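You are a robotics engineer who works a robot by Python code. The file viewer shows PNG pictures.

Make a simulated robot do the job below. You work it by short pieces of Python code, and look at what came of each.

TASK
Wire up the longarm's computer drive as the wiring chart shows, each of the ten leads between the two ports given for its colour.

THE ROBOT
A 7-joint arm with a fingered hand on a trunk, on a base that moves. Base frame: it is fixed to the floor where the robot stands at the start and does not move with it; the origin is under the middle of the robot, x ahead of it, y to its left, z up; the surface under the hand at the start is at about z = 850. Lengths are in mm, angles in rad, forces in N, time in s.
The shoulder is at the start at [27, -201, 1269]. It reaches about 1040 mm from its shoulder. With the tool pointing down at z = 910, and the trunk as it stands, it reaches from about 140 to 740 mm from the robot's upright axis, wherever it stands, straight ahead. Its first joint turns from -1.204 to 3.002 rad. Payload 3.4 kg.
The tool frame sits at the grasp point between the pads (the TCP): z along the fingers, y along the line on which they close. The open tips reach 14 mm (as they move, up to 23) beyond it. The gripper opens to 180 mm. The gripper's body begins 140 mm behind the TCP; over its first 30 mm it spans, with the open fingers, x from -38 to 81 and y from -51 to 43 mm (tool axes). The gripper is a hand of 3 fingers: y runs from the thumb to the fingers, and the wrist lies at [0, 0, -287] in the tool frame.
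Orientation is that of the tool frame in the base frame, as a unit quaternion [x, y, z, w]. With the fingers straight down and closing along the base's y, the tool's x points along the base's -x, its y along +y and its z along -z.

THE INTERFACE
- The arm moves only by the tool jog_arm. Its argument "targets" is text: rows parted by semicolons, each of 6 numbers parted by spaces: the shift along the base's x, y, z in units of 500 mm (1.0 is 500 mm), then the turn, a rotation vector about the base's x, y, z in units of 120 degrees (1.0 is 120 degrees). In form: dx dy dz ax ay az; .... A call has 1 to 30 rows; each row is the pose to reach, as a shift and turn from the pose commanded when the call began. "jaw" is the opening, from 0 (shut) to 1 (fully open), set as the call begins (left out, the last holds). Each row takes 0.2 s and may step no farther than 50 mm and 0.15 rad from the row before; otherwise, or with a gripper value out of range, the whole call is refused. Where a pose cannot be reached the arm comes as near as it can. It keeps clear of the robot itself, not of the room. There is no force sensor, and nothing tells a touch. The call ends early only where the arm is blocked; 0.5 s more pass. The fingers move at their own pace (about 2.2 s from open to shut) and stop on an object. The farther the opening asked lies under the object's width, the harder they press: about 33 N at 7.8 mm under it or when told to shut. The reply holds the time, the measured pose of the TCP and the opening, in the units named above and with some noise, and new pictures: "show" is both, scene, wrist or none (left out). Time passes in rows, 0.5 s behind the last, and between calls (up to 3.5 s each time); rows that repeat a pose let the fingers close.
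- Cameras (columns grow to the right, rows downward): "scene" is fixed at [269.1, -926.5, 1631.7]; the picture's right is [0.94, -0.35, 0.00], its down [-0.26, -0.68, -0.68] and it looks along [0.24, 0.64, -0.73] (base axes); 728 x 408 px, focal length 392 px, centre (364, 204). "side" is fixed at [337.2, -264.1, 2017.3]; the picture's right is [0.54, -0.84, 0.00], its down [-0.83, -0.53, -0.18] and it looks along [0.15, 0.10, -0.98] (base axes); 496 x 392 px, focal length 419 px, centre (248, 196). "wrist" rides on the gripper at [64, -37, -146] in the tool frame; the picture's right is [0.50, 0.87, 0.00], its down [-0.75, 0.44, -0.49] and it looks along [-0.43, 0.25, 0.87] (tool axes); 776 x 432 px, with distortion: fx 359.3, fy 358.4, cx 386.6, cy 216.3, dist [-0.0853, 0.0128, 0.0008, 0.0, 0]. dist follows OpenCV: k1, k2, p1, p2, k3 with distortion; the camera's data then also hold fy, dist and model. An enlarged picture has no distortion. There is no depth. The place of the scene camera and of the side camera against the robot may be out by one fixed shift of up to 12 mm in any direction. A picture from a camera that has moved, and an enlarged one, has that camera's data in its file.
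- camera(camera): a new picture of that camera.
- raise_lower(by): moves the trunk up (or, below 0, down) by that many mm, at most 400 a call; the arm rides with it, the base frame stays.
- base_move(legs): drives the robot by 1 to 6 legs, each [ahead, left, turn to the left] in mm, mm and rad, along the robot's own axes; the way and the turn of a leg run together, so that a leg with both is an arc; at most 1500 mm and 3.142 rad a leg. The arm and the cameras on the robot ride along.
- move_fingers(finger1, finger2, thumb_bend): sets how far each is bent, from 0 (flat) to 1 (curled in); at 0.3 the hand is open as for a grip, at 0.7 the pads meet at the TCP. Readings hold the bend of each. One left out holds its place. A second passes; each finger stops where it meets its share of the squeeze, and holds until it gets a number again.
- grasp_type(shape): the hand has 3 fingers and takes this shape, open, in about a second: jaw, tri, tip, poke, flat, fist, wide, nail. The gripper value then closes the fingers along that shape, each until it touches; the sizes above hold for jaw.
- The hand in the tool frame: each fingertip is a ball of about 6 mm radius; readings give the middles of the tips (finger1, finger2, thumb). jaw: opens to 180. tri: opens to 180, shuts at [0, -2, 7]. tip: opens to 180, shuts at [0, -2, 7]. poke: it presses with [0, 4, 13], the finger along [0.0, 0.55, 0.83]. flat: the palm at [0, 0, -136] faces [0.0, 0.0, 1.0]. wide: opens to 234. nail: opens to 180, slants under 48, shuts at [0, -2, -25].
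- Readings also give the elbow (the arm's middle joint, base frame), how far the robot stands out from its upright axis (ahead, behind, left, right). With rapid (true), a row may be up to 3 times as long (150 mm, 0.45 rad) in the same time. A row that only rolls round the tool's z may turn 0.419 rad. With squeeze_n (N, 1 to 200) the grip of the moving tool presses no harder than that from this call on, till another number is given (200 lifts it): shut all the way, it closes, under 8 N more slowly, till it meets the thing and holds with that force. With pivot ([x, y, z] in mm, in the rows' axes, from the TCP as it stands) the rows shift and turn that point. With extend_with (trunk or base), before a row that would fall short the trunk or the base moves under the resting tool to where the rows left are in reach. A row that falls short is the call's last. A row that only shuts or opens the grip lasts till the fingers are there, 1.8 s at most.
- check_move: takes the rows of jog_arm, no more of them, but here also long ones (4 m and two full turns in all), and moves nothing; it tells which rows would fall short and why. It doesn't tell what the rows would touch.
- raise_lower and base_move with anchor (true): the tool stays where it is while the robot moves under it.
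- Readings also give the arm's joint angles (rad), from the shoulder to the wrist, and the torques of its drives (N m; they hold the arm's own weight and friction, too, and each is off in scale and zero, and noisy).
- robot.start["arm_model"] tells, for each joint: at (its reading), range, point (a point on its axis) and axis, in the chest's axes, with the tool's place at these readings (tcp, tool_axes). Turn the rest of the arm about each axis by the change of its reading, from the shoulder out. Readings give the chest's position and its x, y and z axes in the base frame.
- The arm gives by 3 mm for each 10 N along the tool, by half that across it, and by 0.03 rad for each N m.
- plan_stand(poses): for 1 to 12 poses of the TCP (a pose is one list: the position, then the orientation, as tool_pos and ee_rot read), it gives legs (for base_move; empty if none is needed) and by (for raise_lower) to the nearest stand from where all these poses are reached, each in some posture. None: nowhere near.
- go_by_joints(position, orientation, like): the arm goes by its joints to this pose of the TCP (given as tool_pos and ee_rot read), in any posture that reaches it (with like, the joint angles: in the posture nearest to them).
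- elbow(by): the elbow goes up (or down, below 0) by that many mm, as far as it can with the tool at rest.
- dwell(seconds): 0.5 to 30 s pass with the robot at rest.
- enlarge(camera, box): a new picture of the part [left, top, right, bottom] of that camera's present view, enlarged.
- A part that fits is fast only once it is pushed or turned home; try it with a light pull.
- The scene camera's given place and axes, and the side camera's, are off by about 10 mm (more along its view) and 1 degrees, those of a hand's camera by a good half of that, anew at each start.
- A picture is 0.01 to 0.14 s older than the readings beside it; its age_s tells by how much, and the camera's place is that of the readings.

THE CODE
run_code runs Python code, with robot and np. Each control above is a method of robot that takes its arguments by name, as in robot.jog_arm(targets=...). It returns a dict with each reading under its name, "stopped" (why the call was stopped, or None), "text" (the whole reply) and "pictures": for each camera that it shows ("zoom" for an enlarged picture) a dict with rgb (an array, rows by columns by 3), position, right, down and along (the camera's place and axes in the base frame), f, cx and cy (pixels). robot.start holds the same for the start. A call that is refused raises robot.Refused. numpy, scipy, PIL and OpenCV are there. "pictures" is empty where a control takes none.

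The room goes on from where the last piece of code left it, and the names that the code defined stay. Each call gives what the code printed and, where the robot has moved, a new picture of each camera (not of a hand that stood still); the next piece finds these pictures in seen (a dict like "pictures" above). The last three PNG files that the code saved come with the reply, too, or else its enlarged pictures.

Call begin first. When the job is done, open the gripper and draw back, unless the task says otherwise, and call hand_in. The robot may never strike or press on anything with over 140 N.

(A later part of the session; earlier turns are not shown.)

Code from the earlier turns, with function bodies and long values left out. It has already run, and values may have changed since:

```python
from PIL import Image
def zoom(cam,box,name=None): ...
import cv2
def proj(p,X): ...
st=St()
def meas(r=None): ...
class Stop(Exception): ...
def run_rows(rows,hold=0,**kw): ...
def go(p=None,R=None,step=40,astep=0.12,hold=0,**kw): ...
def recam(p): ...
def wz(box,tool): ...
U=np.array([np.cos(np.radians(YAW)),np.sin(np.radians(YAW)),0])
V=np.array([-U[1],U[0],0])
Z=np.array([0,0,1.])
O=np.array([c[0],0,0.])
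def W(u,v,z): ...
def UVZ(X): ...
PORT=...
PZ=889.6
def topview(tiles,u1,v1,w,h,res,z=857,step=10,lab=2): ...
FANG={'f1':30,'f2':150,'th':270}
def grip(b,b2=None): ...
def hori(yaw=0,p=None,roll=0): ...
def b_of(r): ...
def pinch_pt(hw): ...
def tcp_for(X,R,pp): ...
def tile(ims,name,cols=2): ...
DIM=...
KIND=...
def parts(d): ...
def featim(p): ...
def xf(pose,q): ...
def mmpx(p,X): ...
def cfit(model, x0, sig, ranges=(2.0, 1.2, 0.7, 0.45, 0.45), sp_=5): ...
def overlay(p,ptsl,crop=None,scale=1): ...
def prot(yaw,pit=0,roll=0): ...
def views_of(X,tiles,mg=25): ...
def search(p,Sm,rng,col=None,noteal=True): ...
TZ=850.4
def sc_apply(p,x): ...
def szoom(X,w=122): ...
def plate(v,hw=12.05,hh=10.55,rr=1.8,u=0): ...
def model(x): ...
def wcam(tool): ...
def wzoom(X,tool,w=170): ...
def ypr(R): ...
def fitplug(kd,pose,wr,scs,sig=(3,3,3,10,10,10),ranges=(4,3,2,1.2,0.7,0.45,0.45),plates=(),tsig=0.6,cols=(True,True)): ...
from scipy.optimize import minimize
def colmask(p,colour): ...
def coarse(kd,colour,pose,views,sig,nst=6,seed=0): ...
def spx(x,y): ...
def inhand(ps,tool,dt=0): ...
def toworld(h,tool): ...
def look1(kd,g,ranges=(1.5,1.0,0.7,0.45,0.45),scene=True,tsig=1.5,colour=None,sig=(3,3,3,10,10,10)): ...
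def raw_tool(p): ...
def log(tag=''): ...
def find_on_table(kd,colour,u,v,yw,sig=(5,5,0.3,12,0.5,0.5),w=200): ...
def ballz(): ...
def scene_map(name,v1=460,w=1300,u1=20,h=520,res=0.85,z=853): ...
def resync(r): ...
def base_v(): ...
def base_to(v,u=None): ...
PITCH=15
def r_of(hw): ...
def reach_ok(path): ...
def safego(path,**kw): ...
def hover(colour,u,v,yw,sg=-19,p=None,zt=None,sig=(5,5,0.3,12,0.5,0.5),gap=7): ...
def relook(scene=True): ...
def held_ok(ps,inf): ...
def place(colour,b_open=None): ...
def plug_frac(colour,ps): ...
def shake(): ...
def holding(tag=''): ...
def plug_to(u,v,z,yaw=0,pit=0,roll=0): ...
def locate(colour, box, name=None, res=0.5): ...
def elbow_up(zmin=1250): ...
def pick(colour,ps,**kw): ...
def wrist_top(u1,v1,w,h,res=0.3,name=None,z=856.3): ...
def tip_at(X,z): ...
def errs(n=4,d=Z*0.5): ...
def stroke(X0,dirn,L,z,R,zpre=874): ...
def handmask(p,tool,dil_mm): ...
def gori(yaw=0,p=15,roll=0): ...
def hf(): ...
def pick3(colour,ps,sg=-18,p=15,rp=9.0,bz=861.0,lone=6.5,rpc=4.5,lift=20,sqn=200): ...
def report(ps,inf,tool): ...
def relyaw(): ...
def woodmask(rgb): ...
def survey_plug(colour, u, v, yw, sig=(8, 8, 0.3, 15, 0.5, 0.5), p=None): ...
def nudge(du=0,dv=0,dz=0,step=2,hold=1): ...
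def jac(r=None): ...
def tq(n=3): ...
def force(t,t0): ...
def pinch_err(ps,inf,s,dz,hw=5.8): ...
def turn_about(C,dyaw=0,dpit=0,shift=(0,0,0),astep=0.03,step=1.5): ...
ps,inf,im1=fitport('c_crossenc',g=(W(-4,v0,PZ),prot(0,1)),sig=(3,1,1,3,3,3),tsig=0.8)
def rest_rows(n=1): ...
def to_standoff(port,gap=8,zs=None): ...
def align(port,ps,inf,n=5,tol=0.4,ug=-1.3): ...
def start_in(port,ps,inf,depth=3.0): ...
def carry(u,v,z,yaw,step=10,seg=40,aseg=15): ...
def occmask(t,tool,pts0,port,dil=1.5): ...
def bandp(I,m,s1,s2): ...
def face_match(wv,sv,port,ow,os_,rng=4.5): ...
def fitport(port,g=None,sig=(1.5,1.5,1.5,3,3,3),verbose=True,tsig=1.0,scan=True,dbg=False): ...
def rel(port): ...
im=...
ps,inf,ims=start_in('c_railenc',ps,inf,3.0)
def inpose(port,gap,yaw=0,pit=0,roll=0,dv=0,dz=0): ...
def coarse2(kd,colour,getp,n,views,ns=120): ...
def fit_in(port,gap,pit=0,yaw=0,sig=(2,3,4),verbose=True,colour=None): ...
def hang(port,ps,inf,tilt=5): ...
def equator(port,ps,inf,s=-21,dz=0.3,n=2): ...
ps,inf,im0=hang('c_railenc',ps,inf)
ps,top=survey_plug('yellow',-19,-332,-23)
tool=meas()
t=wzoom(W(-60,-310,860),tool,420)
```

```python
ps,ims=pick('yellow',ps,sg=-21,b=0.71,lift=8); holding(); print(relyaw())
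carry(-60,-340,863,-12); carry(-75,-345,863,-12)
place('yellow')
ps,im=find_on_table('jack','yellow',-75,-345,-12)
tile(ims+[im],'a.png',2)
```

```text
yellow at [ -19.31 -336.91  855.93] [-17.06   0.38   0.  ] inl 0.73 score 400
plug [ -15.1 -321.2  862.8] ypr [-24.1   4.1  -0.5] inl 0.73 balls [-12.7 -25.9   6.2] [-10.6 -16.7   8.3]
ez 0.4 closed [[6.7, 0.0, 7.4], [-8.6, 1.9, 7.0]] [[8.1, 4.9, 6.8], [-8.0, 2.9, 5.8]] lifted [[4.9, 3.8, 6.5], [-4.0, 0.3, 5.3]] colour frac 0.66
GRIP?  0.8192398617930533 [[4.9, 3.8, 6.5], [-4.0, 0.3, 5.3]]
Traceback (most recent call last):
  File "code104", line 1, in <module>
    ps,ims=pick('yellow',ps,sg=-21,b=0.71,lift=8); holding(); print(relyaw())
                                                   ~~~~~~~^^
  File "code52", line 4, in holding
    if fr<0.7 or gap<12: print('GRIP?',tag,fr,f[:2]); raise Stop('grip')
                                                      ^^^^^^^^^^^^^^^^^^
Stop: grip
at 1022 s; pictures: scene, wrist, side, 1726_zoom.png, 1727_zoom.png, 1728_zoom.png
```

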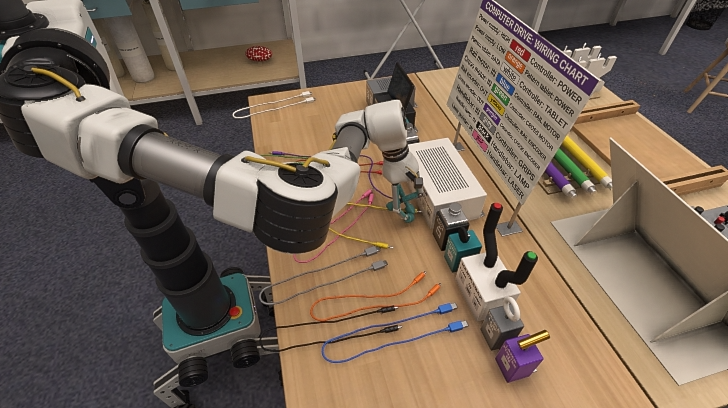

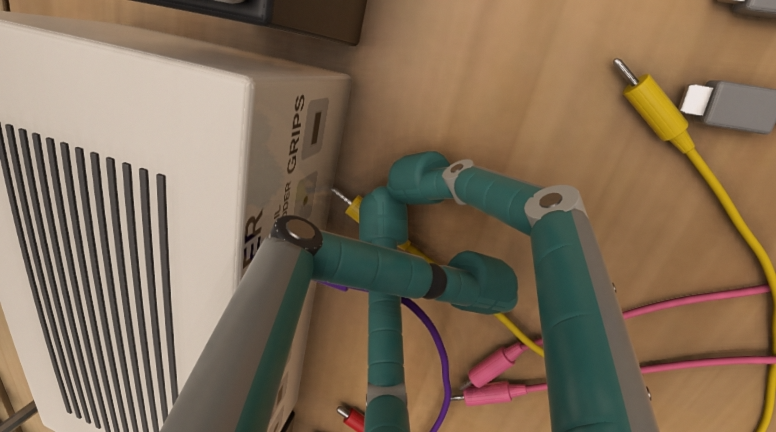

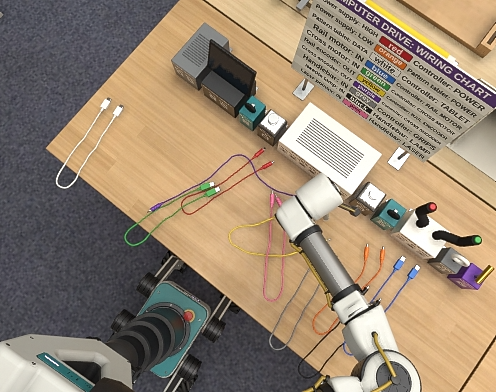

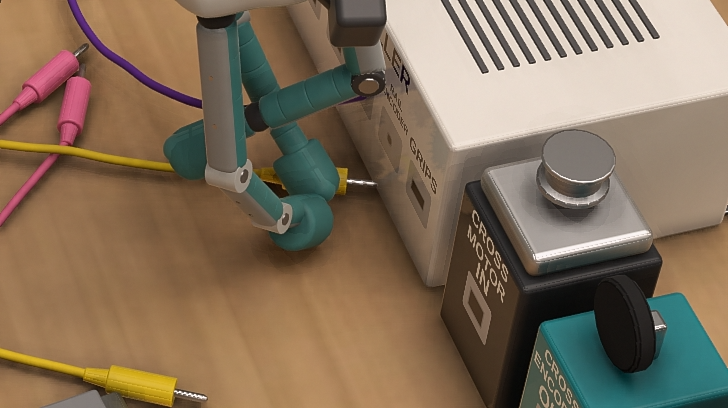

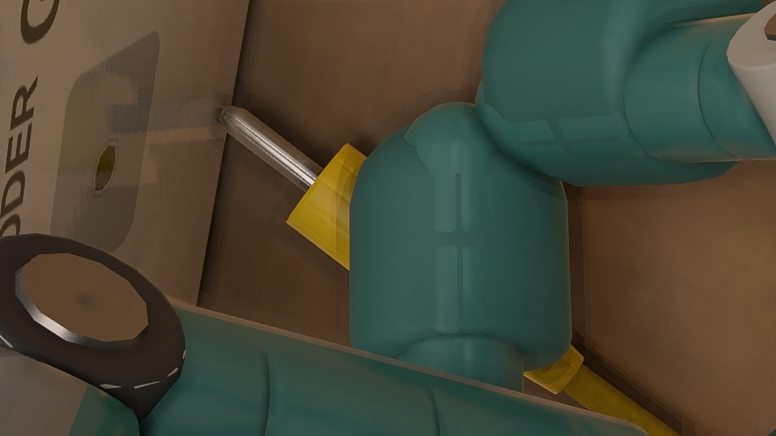

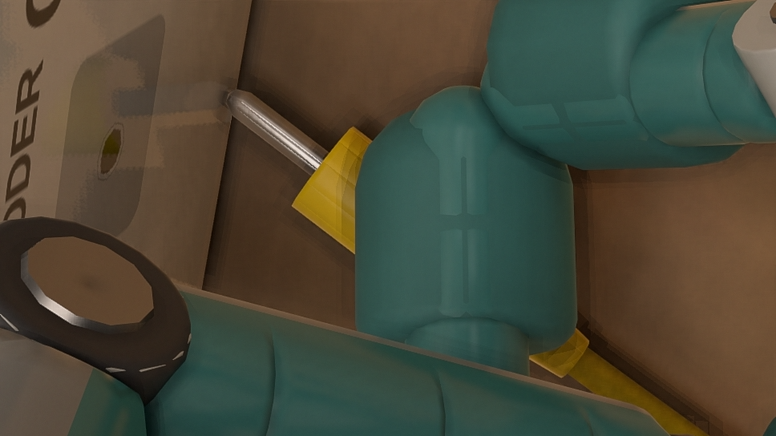

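```python
dbg=st.dbg
go(st.p+Z*6-U*8-V*10,step=4); go(st.p+Z*45-U*10,step=8); grip(b_of(42))
ps,im=find_on_table('jack','yellow',-15,-318,-24,(6,6,.3,12,.5,.5))
tile([dbg[0],dbg[1],im,szoom(W(-40,-310,870))],'a.png',2)
```

```text
yellow at [ -13.08 -314.69  855.51] [-21.61  -0.27  -0.  ] inl 0.55 score 391
at 1026 s; pictures: scene, wrist, side, a.png
```

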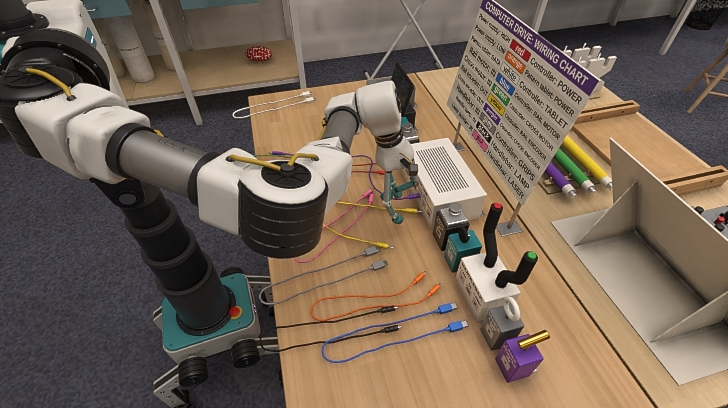

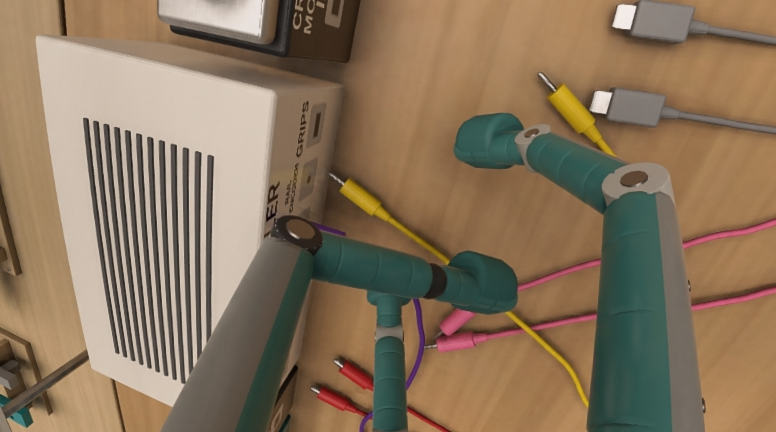

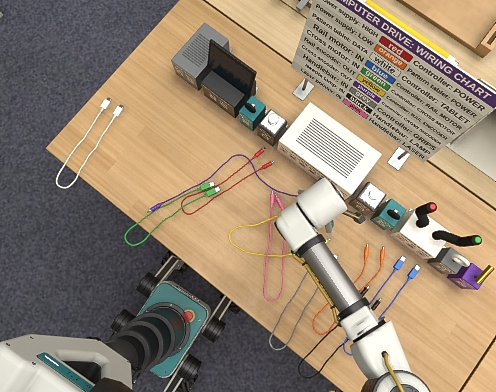

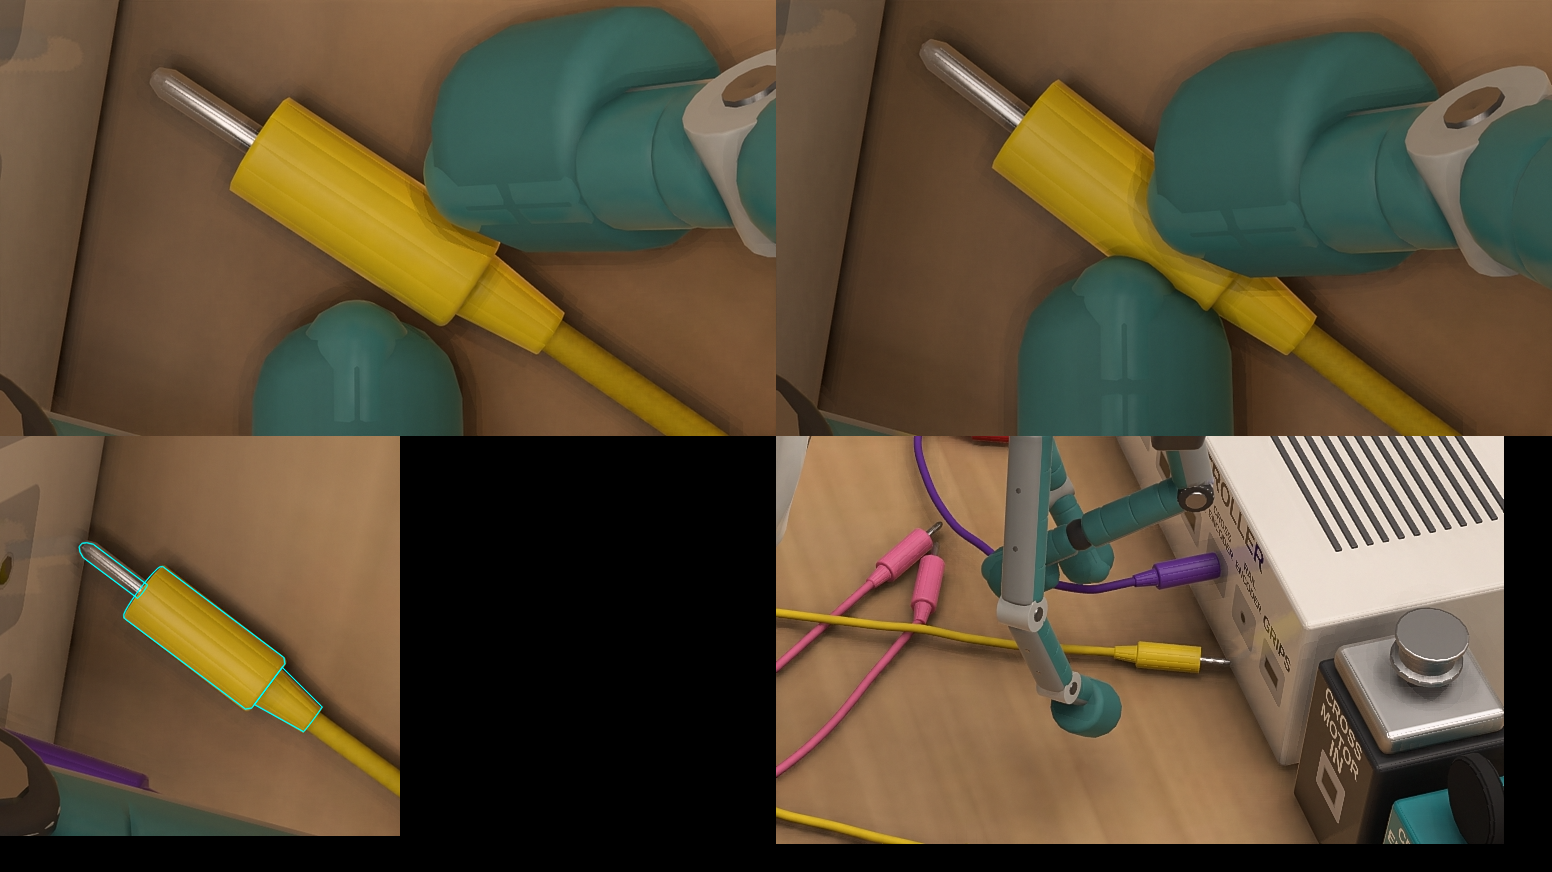

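```python
go(W(-150,-320,975),hori(0),step=25)
tool=meas(); t=wzoom(W(-140,-290,853),tool,700)
Image.fromarray(topview([t],0,-140,320,300,0.35,853,step=20,lab=2)).save('b.png')
```

```text
at 1028 s; pictures: scene, wrist, side, b.png
```

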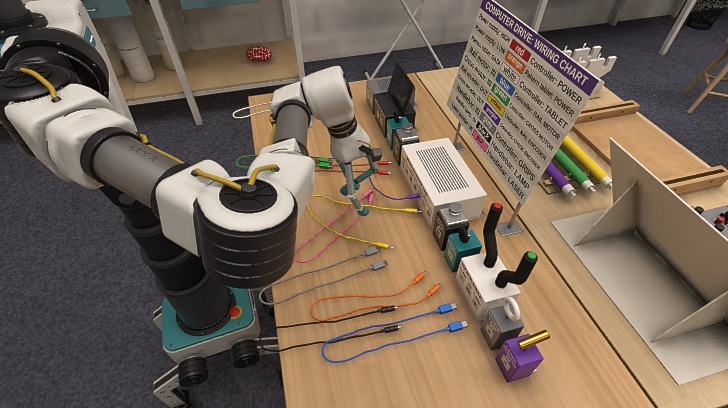

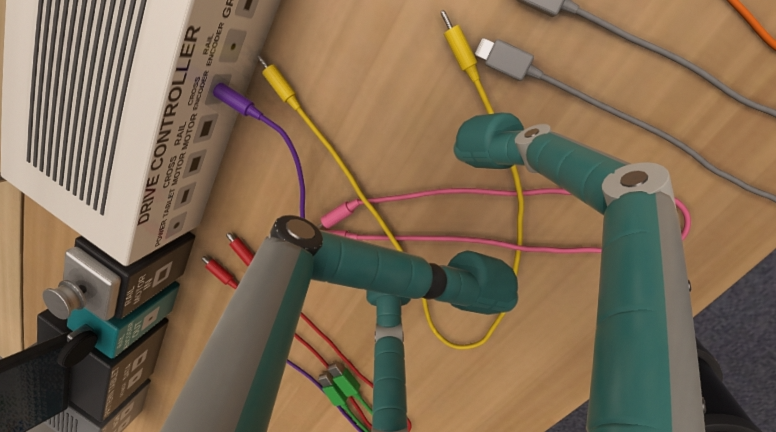

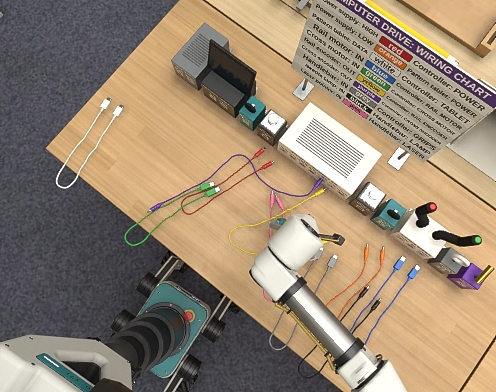

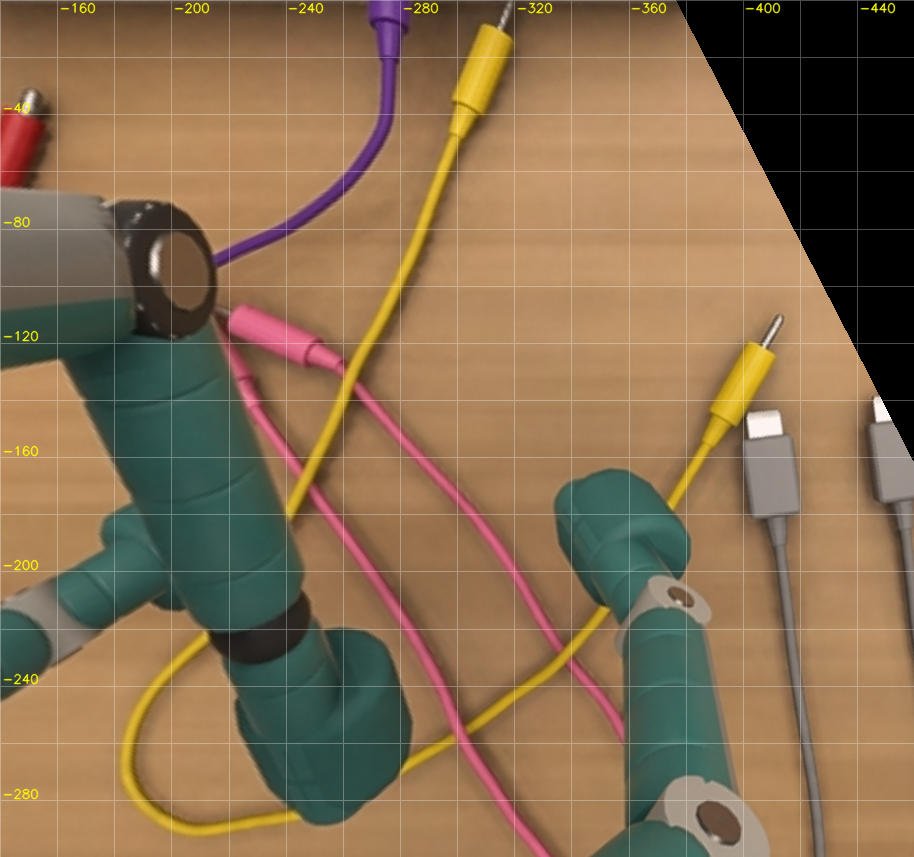

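```python
def press_drag(u,v,yaw,path,zb=858.3,Fmax=5):
    R=hori(yaw); pp=np.array([0,3,7.0]); grip(0.705)
    tp=lambda a,b,z: tcp_for(W(a,b,z),R,pp)
    go(tp(u,v,max(895,st.p[2]-20)),R); go(tp(u,v,875),step=6); go(tp(u,v,868),step=2); e=errs(); t0=tq(3); print('e',UVZ(e+O))
    for z in (862,860,858.5,857,855.5):
        go(tp(u,v,z)-e,step=2); F=force(tq(2),t0); print(z,F.round(1),st.last['fingertips'][:2])
        if F[2]<-2.5: break
    p0=st.p.copy(); im=wzoom(W(u,v,853),meas())
    for a,b in path: go(p0+U*(a-u)+V*(b-v),step=4); print(force(tq(1),t0).round(1),st.last['fingertips'][:2])
    go(st.p+Z*30,step=8); return im
im=press_drag(-95,-280.5,-22,[(-112,-295),(-135,-345)])
grip(b_of(42)); go(st.p+Z*50+U*30,hori(0))
tool=meas(); t=wzoom(W(-90,-330,853),tool,700)
Image.fromarray(topview([t],0,-220,240,200,0.35,855,step=20,lab=2)).save('b.png'); tile([im],'a.png',1)
```

```text
e [-0.57 -4.49 -1.79]
862 [ 0.1  0.2 -0.2] [[5.5, 3.9, 8.3], [-5.8, 3.5, 7.7]]
860 [ 0.1 -0.4 -0.2] [[5.5, 3.9, 8.3], [-5.8, 3.5, 7.7]]
858.5 [-0.7 -0.3  0.9] [[5.5, 3.9, 8.3], [-5.8, 3.5, 7.7]]
857 [-0.1  0.2 -0.1] [[5.5, 3.9, 8.3], [-5.8, 3.5, 7.7]]
855.5 [ 0.9  0.2 -3. ] [[5.1, 3.8, 7.6], [-5.3, 2.8, 8.0]]
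[ 0.5 -0.3 -4.2] [[8.0, 8.6, 7.1], [-4.6, 4.1, 8.2]]
[-2.2 -1.8 -3.6] [[6.3, 3.3, 7.0], [-6.9, 1.7, 6.4]]
at 1053 s; pictures: scene, wrist, side, b.png, a.png
```

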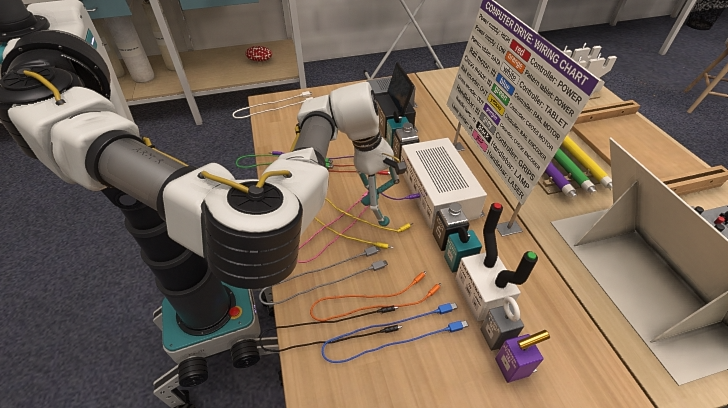

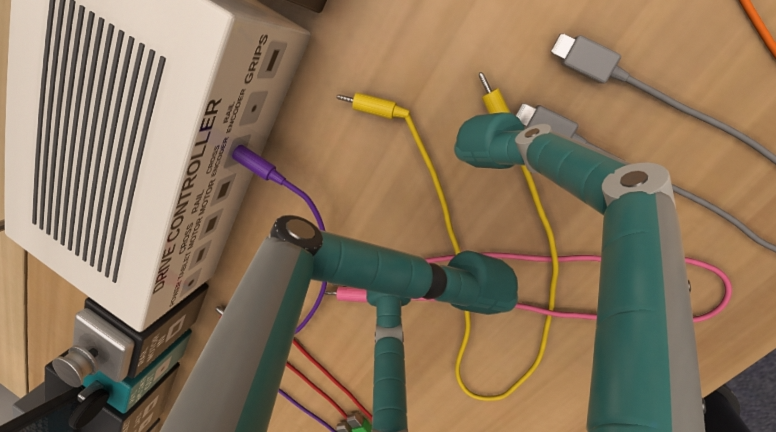

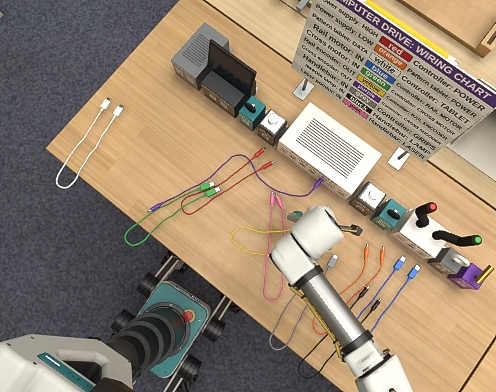

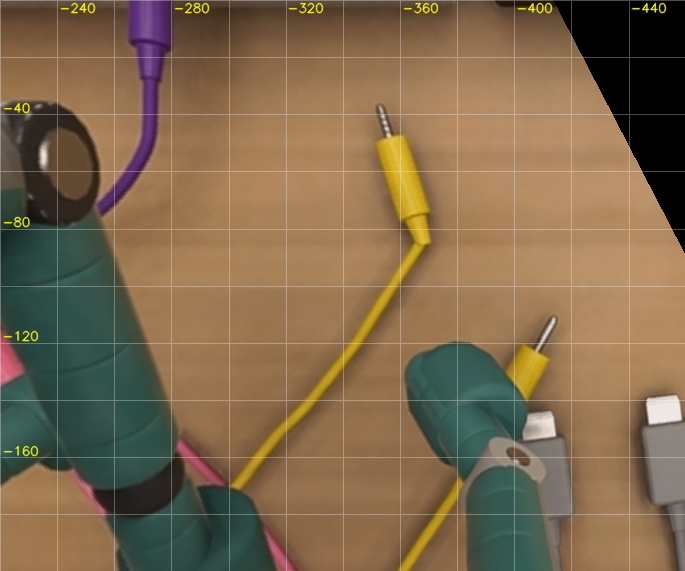

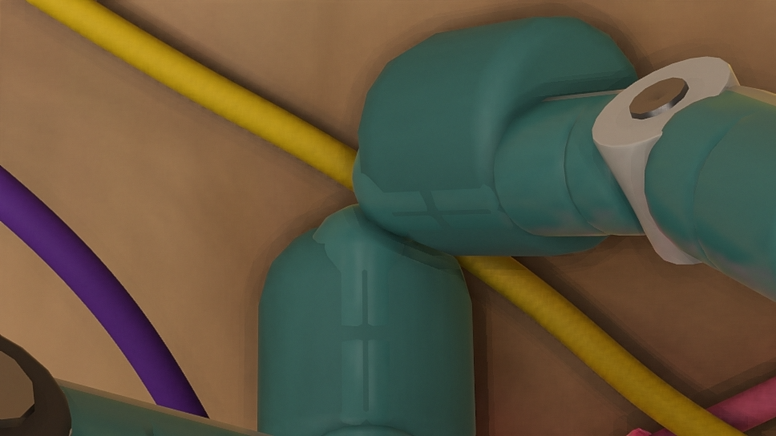

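```python
ps,top=survey_plug('yellow',-48,-356,16)
kd='jack';d=DIM[kd];pp=np.array([0,6.0,7.0]);yw=ypr(ps[1])[0];R=hori(yw);sg=-18
X=xf(ps,[sg,0,0]);X[2]=856.2
grip(b_of(22)); go(tcp_for(X+Z*22,R,pp),R,step=15); go(tcp_for(X+Z*16,R,pp),step=3)
ps,im0=find_on_table(kd,'yellow',*UVZ(ps[0])[:2],yw,(1.5,1.5,.3,4,.5,.5)); P,Rm=meas()
X=xf(ps,[sg,0,0]);X[2]=856.2; yw=ypr(ps[1])[0]; R=hori(yw); tgt=tcp_for(X,R,pp)-(P-st.p)*[1,1,0]
go(tgt+Z*14,R,step=2); grip(0.685); t0=tq(3); print(st.last['fingertips'][:2]); ims=[zoom('wrist',[310,140,480,235])]
for h in (11,9,7.5,6,4.5,3.5,2.5,1.5,0.5,-0.5,-1.5,-2.5):
    go(tgt+Z*h,step=1.5); F=force(tq(2),t0); P,Rm=meas(); f=np.array(st.last['fingertips'][:2])
    print(h,'ez %.1f'%(P-st.p)[2],'ball z',(P+Rm.apply(f))[:,2].round(1),'F',F.round(1),f.tolist())
    if F[2]<-3: break
ims.append(zoom('wrist',[310,140,480,235])); ims.append(szoom(X)); tile(ims,'a.png',2)
```

```text
yellow at [ -50.49 -356.26  856.05] [17.63 -0.08 -0.  ] inl 0.70 score 359
  blocked area left/right mm2 [0.0, 0.0]
yellow at [ -51.24 -356.33  855.88] [17.85  0.09 -0.  ] inl 0.75 score 348
[[9.3, 6.2, 7.3], [-9.1, 4.8, 6.4]]
11 ez -0.1 ball z [866.7 868. ] F [ 0.6 -0.  -0.5] [[9.3, 6.2, 7.3], [-9.1, 4.8, 6.4]]
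9 ez -1.2 ball z [863.6 864.9] F [ 0.5 -0.1 -0.8] [[9.3, 6.2, 7.3], [-9.1, 4.8, 6.4]]
7.5 ez -0.9 ball z [863.3 863.7] F [ 0.6 -0.1 -1.5] [[9.7, 5.4, 6.6], [-9.1, 4.8, 6.4]]
6 ez 0.1 ball z [862.4 863.2] F [ 1.   0.1 -1.7] [[9.5, 4.9, 7.1], [-9.1, 4.8, 6.4]]
4.5 ez 0.4 ball z [857.9 862.8] F [ 0.3  0.1 -2.3] [[12.3, 7.9, 9.7], [-7.2, 10.6, 4.0]]
3.5 ez 1.2 ball z [858.3 860.9] F [ 1.  -0.1 -4.2] [[9.8, 5.9, 9.6], [-9.5, 10.8, 5.7]]
at 1068 s; pictures: scene, wrist, side, a.png
```

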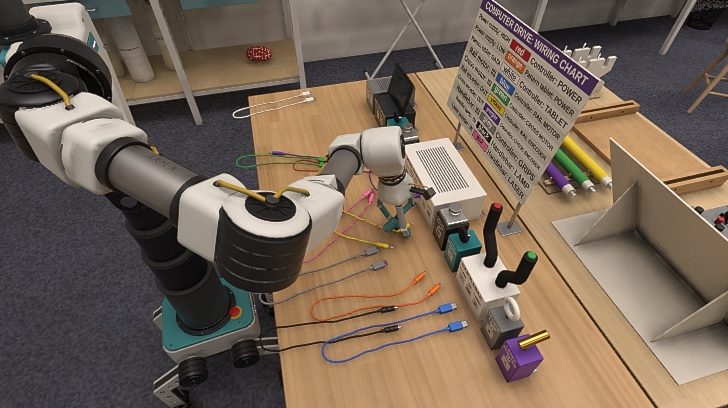

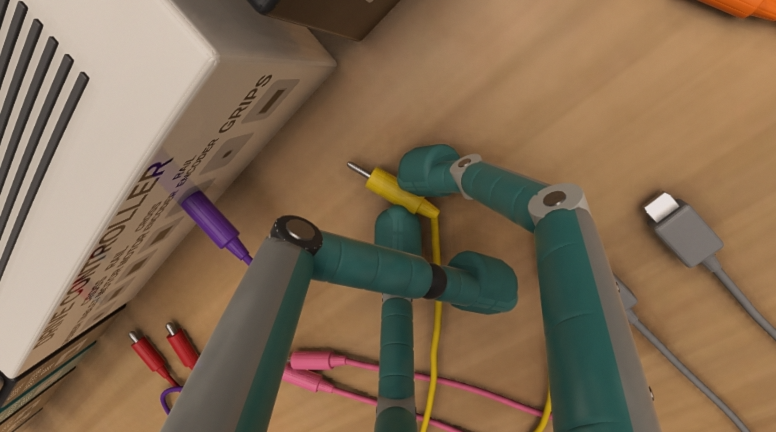

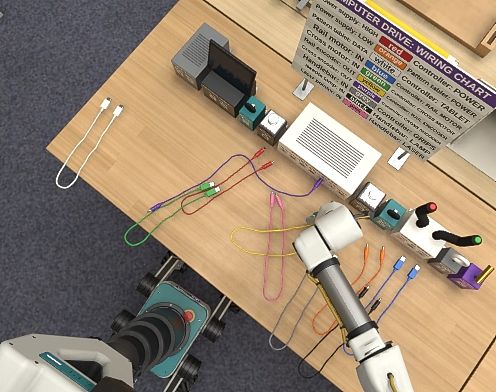

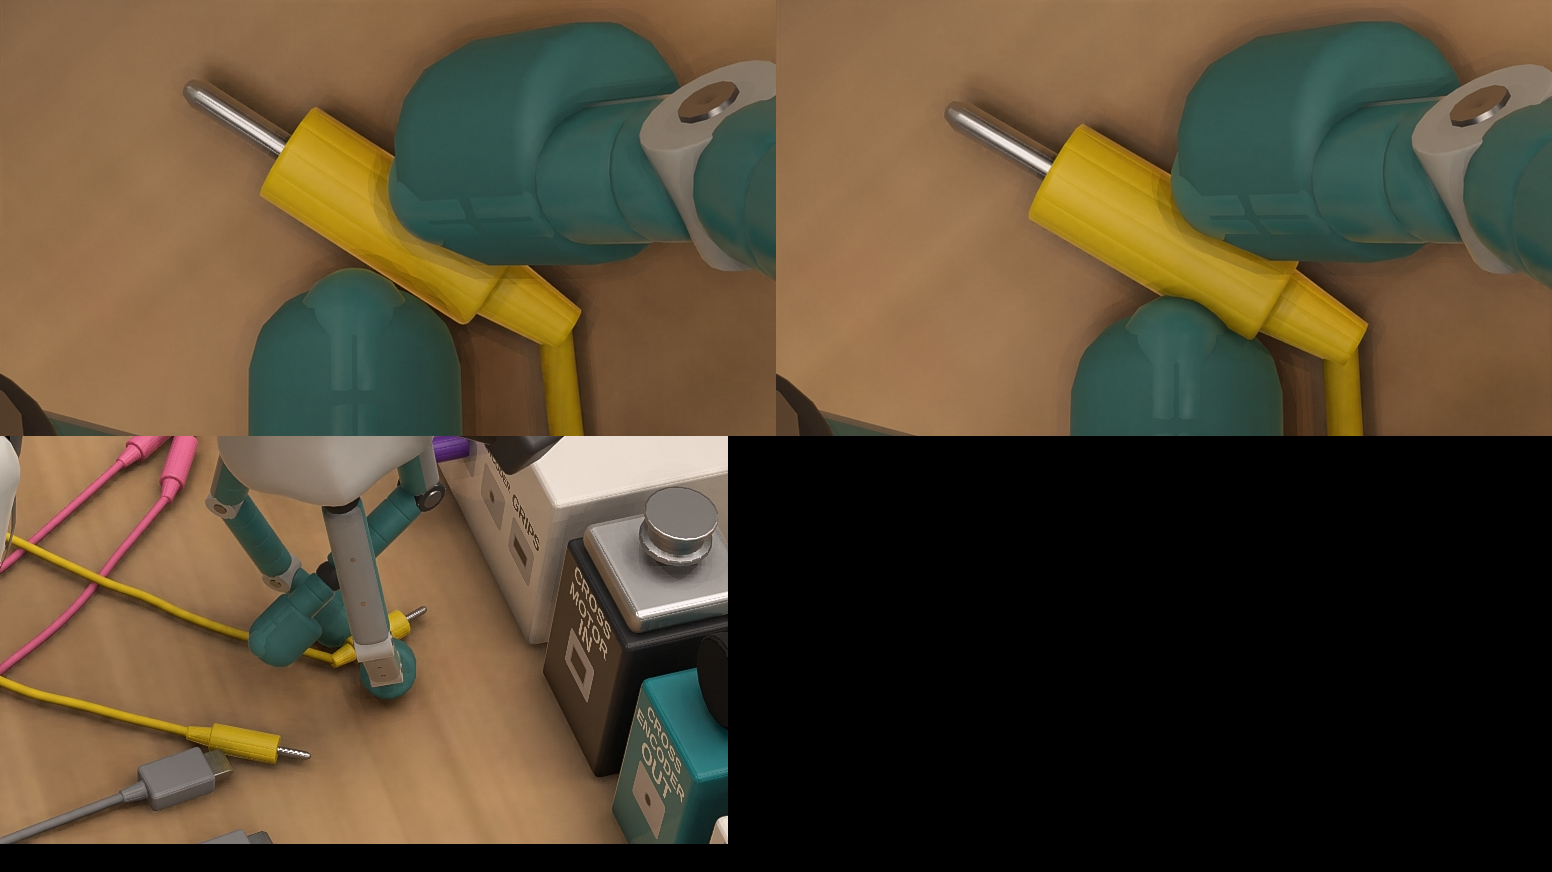

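```python
ims=[]
for h in (2.5,1.5,0.5,-0.5,-1.5,-2.5):
    go(tgt+Z*h,step=1.5); F=force(tq(2),t0); P,Rm=meas(); f=np.array(st.last['fingertips'][:2])
    print(h,'ez %.1f'%(P-st.p)[2],'ball z',(P+Rm.apply(f))[:,2].round(1),'F',F.round(1),f.tolist())
    if F[2]<-10: break
ims.append(zoom('wrist',[310,140,480,235]))
grip(0.725); print(st.last['fingertips'][:2],force(tq(2),t0).round(1)); ims.append(zoom('wrist',[310,140,480,235]))
go(st.p+Z*10,step=2); print(st.last['fingertips'][:2]); ims.append(zoom('wrist',[310,140,480,235])); ims.append(szoom(X)); tile(ims,'a.png',2)
```

```text
2.5 ez -0.4 ball z [859.2 861.8] F [ 0.   0.3 -2.2] [[13.8, 10.1, 4.8], [-8.5, -12.6, 8.4]]
1.5 ez 1.2 ball z [857.8 864.4] F [-0.6 -0.5 -3.7] [[8.3, 9.0, 7.2], [-5.3, -3.1, 3.8]]
0.5 ez 4.6 ball z [860.3 857.2] F [  3.9  -0.7 -11.2] [[10.2, 6.1, 7.9], [-9.4, 11.7, 9.8]]
[[6.3, -1.7, 7.2], [-8.9, 4.8, 8.3]] [-0.7  0.4 -4. ]
[[-0.7, 4.9, 6.3], [1.4, -7.6, 3.1]]
at 1076 s; pictures: scene, wrist, side, a.png
```

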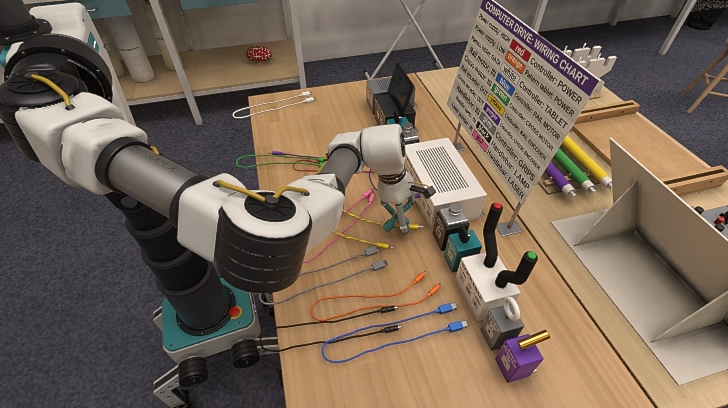

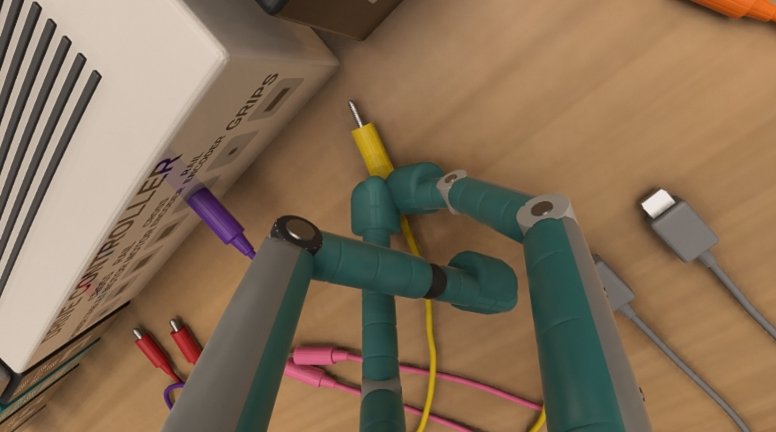

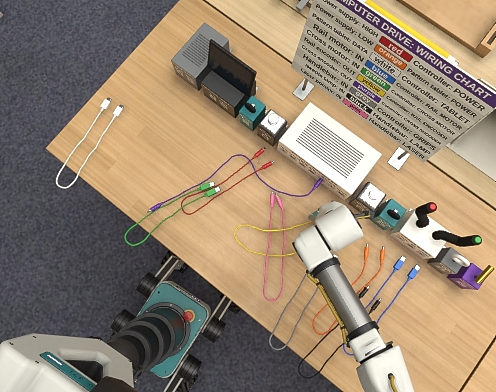

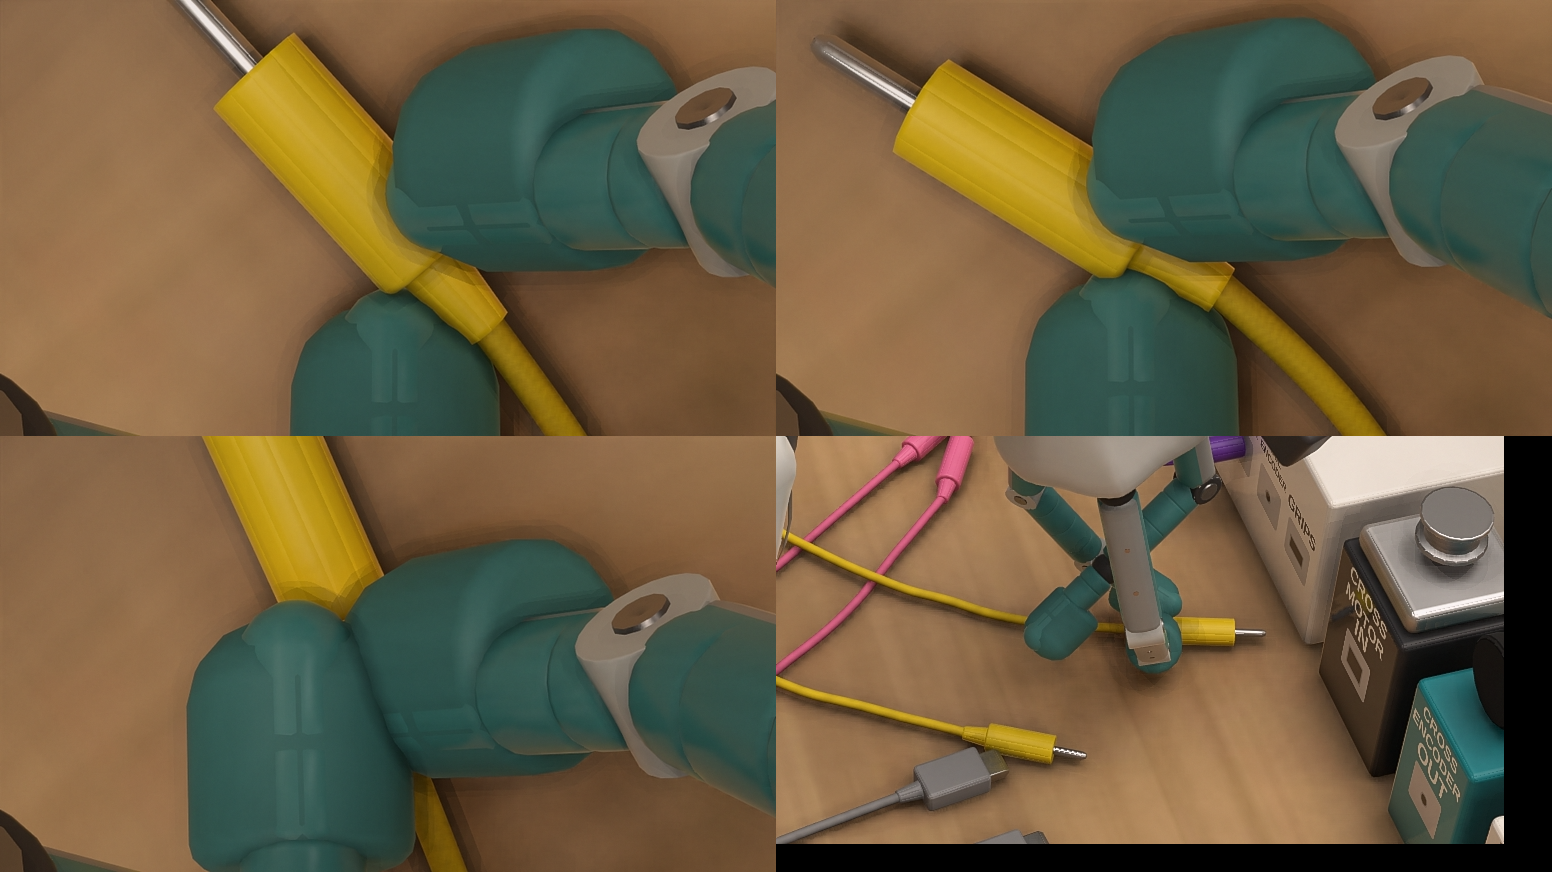

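```python
grip(b_of(30)); go(st.p+Z*30,step=10)
ps,top=survey_plug('yellow',-42,-365,-15,sig=(10,10,.3,15,.5,.5))
def gauge(colour,ps,w=170):
    kd=KIND[colour];d=DIM[kd];tool=meas();t=wzoom(xf(ps,[-12,0,0]),tool,w);featim(t);P0=parts(d);yw=ypr(ps[1])[0];c0=xf(ps,[-12,0,0]);c0[2]=TZ+d['hh']
    ray_=c0-t['position'];ray_/=-ray_[2]
    def getp(x):
        R=prot(yw+x[3]); return (c0+[x[0],x[1],0]-ray_*x[2]-R.apply([-12,0,0]),R)
    def model(x):
        g=getp(x); return [(t,[xf(g,q*[1,1+(x[4]/d['hw'] if i==0 else 0),1+(x[4]/d['hh'] if i==0 else 0)]) for i,q in enumerate(P0)],(0,1,2),True)]
    x,inf=cfit(model,np.zeros(5),[2,2,3,4,0.15],(2.0,1.2,0.7,0.45,0.4),sp_=3); g=getp(x)
    return g,x[2],inf,overlay(t,[xf(g,q) for q in P0],(520,400))
pp=pinch_pt(4.6);yw=ypr(ps[1])[0];R=hori(yw);X=xf(ps,[-19,0,0]);X[2]=856.2
grip(b_of(20)); go(tcp_for(X+Z*24,R,pp),R,step=15); ims=[]
for h in (20,17,14,12,11,10,9,8,7,6.5,6,5.5):
    go(tcp_for(X+Z*h,R,pp),step=2); g,dz,inf,im=gauge('yellow',ps); P=meas()[0]; fk=jac()[1]
    print(h,'read %.1f'%(P-st.p)[2],'fk %.2f'%(fk-st.p)[2],'vision %.2f'%((P-st.p)[2]-dz),'sd %.2f inl %.2f'%(inf['sd'][2],inf['inl']),'plug rel cmd',UVZ(g[0]-P+st.p).round(1),'fk',UVZ(fk-st.p+O)[:2].round(1),'rd',UVZ(P-st.p+O)[:2].round(1))
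    ims.append(im)
tile([ims[0],ims[-1]],'a.png',2)
```

```text
yellow at [ -29.66 -368.29  855.66] [-17.41  -0.49  -0.01] inl 0.68 score 394
  blocked area left/right mm2 [0.0, 0.0]
20 read -0.0 fk 3.75 vision 4.09 sd 0.39 inl 0.72 plug rel cmd [ -28.2 -360.4  852.1] fk [-3.4 -2.4] rd [-0.2 -5.8]
17 read -0.0 fk 3.69 vision 4.31 sd 0.39 inl 0.71 plug rel cmd [ -27.8 -360.5  851.9] fk [-4.2 -3.4] rd [-0.1 -5.9]
14 read 0.4 fk 4.19 vision 4.44 sd 0.36 inl 0.72 plug rel cmd [ -27.9 -360.   851.8] fk [-3.1 -3.5] rd [-1.2 -5.8]
12 read 0.6 fk 3.07 vision 3.43 sd 0.38 inl 0.71 plug rel cmd [ -28.5 -360.4  852.8] fk [-3.  -2.9] rd [-0.3 -5.6]
11 read -0.4 fk 3.82 vision 2.66 sd 0.38 inl 0.71 plug rel cmd [ -29.  -360.8  853.5] fk [-1.4 -2.8] rd [ 1.6 -4.4]
10 read -1.5 fk 2.24 vision 2.24 sd 0.36 inl 0.71 plug rel cmd [ -28.1 -360.6  854. ] fk [-3.2 -3.7] rd [-0.3 -6.2]
9 read -0.6 fk 3.27 vision 2.94 sd 0.38 inl 0.73 plug rel cmd [ -28.1 -360.5  853.3] fk [-3.2 -3.7] rd [-0.3 -6.4]
8 read -1.6 fk 2.50 vision 2.16 sd 0.37 inl 0.71 plug rel cmd [ -28.7 -360.3  854. ] fk [-2.9 -2.9] rd [-1.  -6.2]
7 read -0.9 fk 3.36 vision 3.21 sd 0.34 inl 0.72 plug rel cmd [ -28. -360.  853.] fk [-3.1 -4.2] rd [-0.4 -5.5]
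6.5 read -0.6 fk 3.94 vision 3.51 sd 0.34 inl 0.72 plug rel cmd [ -27.8 -359.9  852.7] fk [-3.1 -4.2] rd [-0.4 -5.6]
6 read -2.3 fk 2.59 vision 2.15 sd 0.34 inl 0.71 plug rel cmd [ -27.4 -360.1  854.1] fk [-3.7 -4.1] rd [-1.  -6.3]
5.5 read -1.5 fk 2.85 vision 2.96 sd 0.34 inl 0.71 plug rel cmd [ -27.6 -360.   853.2] fk [-4.2 -4. ] rd [-0.8 -6.4]
at 1089 s; pictures: scene, wrist, side, a.png
```

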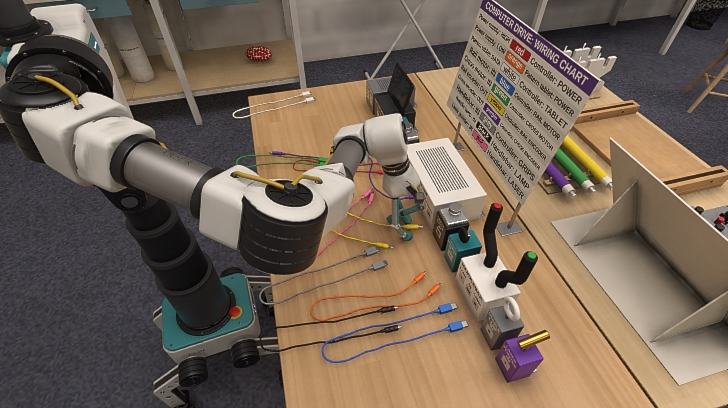

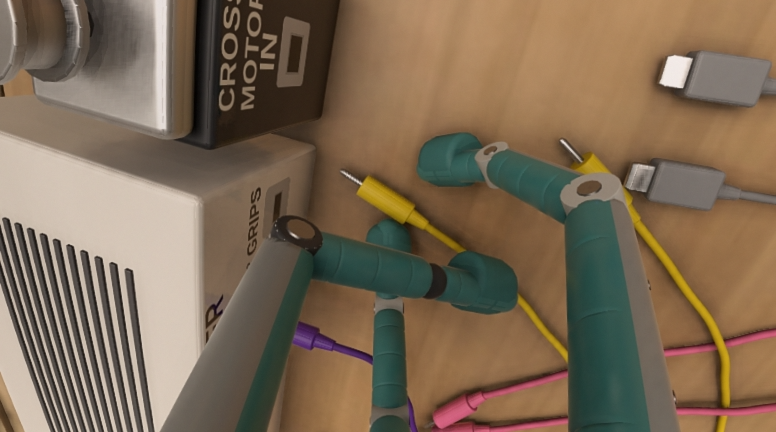

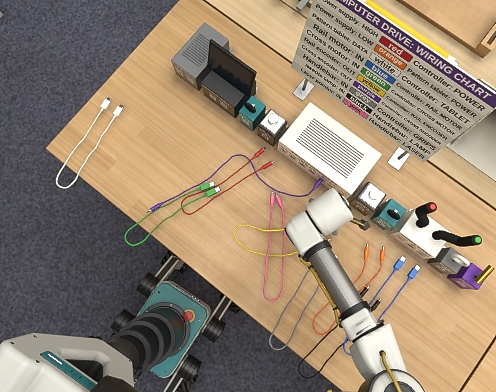

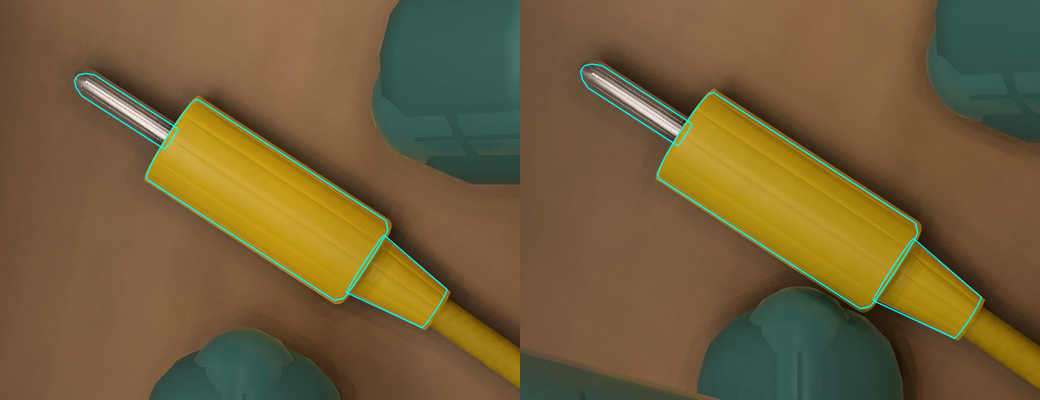

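```python
st.kb=None
def kupdate():
    P=meas()[0]; fk=jac()[1]; b=P-fk
    if st.kb is None: st.kb,st.kv,st.kp,st.kR=b,0.45,P,meas()[1]; return
    dist=np.linalg.norm(P-st.kp)+300*(meas()[1]*st.kR.inv()).magnitude()
    if dist<1e-6: return
    st.kv+=(0.012*dist)**2+0.002; K=st.kv/(st.kv+0.45); st.kb=st.kb+K*(b-st.kb); st.kv*=1-K; st.kp,st.kR=P,meas()[1]
def est():
    kupdate(); return 0.7*(jac()[1]+st.kb)+0.3*meas()[0]
_rr=run_rows if not hasattr(run_rows,'wrapped') else run_rows.wrapped
def run_rows(rows,hold=0,**kw):
    r=_rr(rows,hold,**kw); kupdate(); return r
run_rows.wrapped=_rr
def pick2(colour,ps,sg=-19,p=None,b=0.71,lift=12,gap=2.0,bz=860.0,sqn=200,look=True):
    kd=KIND[colour];d=DIM[kd];pp=pinch_pt(d['hw']-1.2);yw=ypr(ps[1])[0];R=hori(yw,p)
    X=xf(ps,[sg,0,0]);X[2]=bz
    grip(b_of(r_of(d['hw'])+gap+5))
    go(tcp_for(X+Z*20,R,pp),R,step=15,squeeze_n=sqn); e=(est()-st.p)*[1,1,0]
    for h in (16,13,11): go(tcp_for(X+Z*h,R,pp)-e,step=3)
    ps,im0=find_on_table(kd,colour,*UVZ(ps[0])[:2],yw,(1.5,1.5,.3,4,.5,.5)); ps=(ps[0]+(est()-meas()[0])*[1,1,0],ps[1])
    X=xf(ps,[sg,0,0]);X[2]=bz; yw=ypr(ps[1])[0]; R=hori(yw,p); T=tcp_for(X,R,pp)
    go(st.p+(T+Z*9-est()),R,step=5); grip(b_of(r_of(d['hw'])+gap))
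    for h in (7,5,3.5,2.2,1.2):
        e=T+Z*h-est(); go(st.p+e*[.7,.7,1],step=2)
    for k in range(6):
        e=T-est()
        if e[2]>-0.3: break
        go(st.p+e*[.3,.3,.65],step=2)
    e=UVZ(est()-T+O); st.dbg=[zoom('wrist',[310,140,480,235])]; t0=tq(1); z0=est()[2]
    grip(b); f0=st.last['fingertips'][:2]; st.last=robot.dwell(seconds=1.0); f1=st.last['fingertips'][:2]; F=force(tq(1),t0); z1=est()[2]
    st.dbg.append(zoom('wrist',[310,140,480,235]))
    go(st.p+Z*6,step=3); go(st.p+Z*(lift-6),step=10); f2=st.last['fingertips'][:2]
    print('err',e.round(1),'rise %.1f'%(z1-z0),'F',F.round(1),'closed',f0,f1,'lifted',f2)
    st.colour=colour; st.dbg.append(zoom('wrist',[310,140,480,235]))
    if f2[0][0]-f2[1][0]<12: return None,[im0]
    g=(meas()[0]+meas()[1].apply(np.mean(f2,0))-Z*(5 if d['t']=='c' else 3)+prot(yw).apply([-sg,0,0]),prot(yw))
    ps,inf,im=look1(kd,g,colour=colour,tsig=1.0); fr=plug_frac(colour,ps)
    st.H=inhand(ps,meas(),inf['dt']); st.frac=fr; print('frac %.2f relyaw %.1f'%(fr,relyaw()))
    return ps,[im0,im]
go(st.p+Z*12,step=5)
ps,im=find_on_table('jack','yellow',-29,-366,-17.4)
ps,ims=pick2('yellow',ps,bz=860.0)
tile(st.dbg,'a.png',2)
```

```text
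yellow at [ -28.98 -367.12  855.51] [-17.18  -0.2    0.  ] inl 0.72 score 394
yellow at [ -29.64 -367.22  855.04] [-17.38  -0.02  -0.  ] inl 0.69 score 386
err [ 0.3 -1.  -0.1] rise 1.0 F [-2.  -0.7 -1.3] closed [[8.3, 2.1, 8.1], [-8.2, 2.0, 8.1]] [[7.9, 2.7, 7.8], [-8.2, 2.0, 8.1]] lifted [[8.2, 5.0, 7.8], [-7.8, 4.0, 8.3]]
plug [ -26.2 -369.2  863.9] ypr [-21.4   0.3  -0. ] inl 0.65 balls [-19.1  -8.8   7.9] [-19.1   7.2   7.7]
frac 0.86 relyaw -4.1
at 1102 s; pictures: scene, wrist, side, a.png
```

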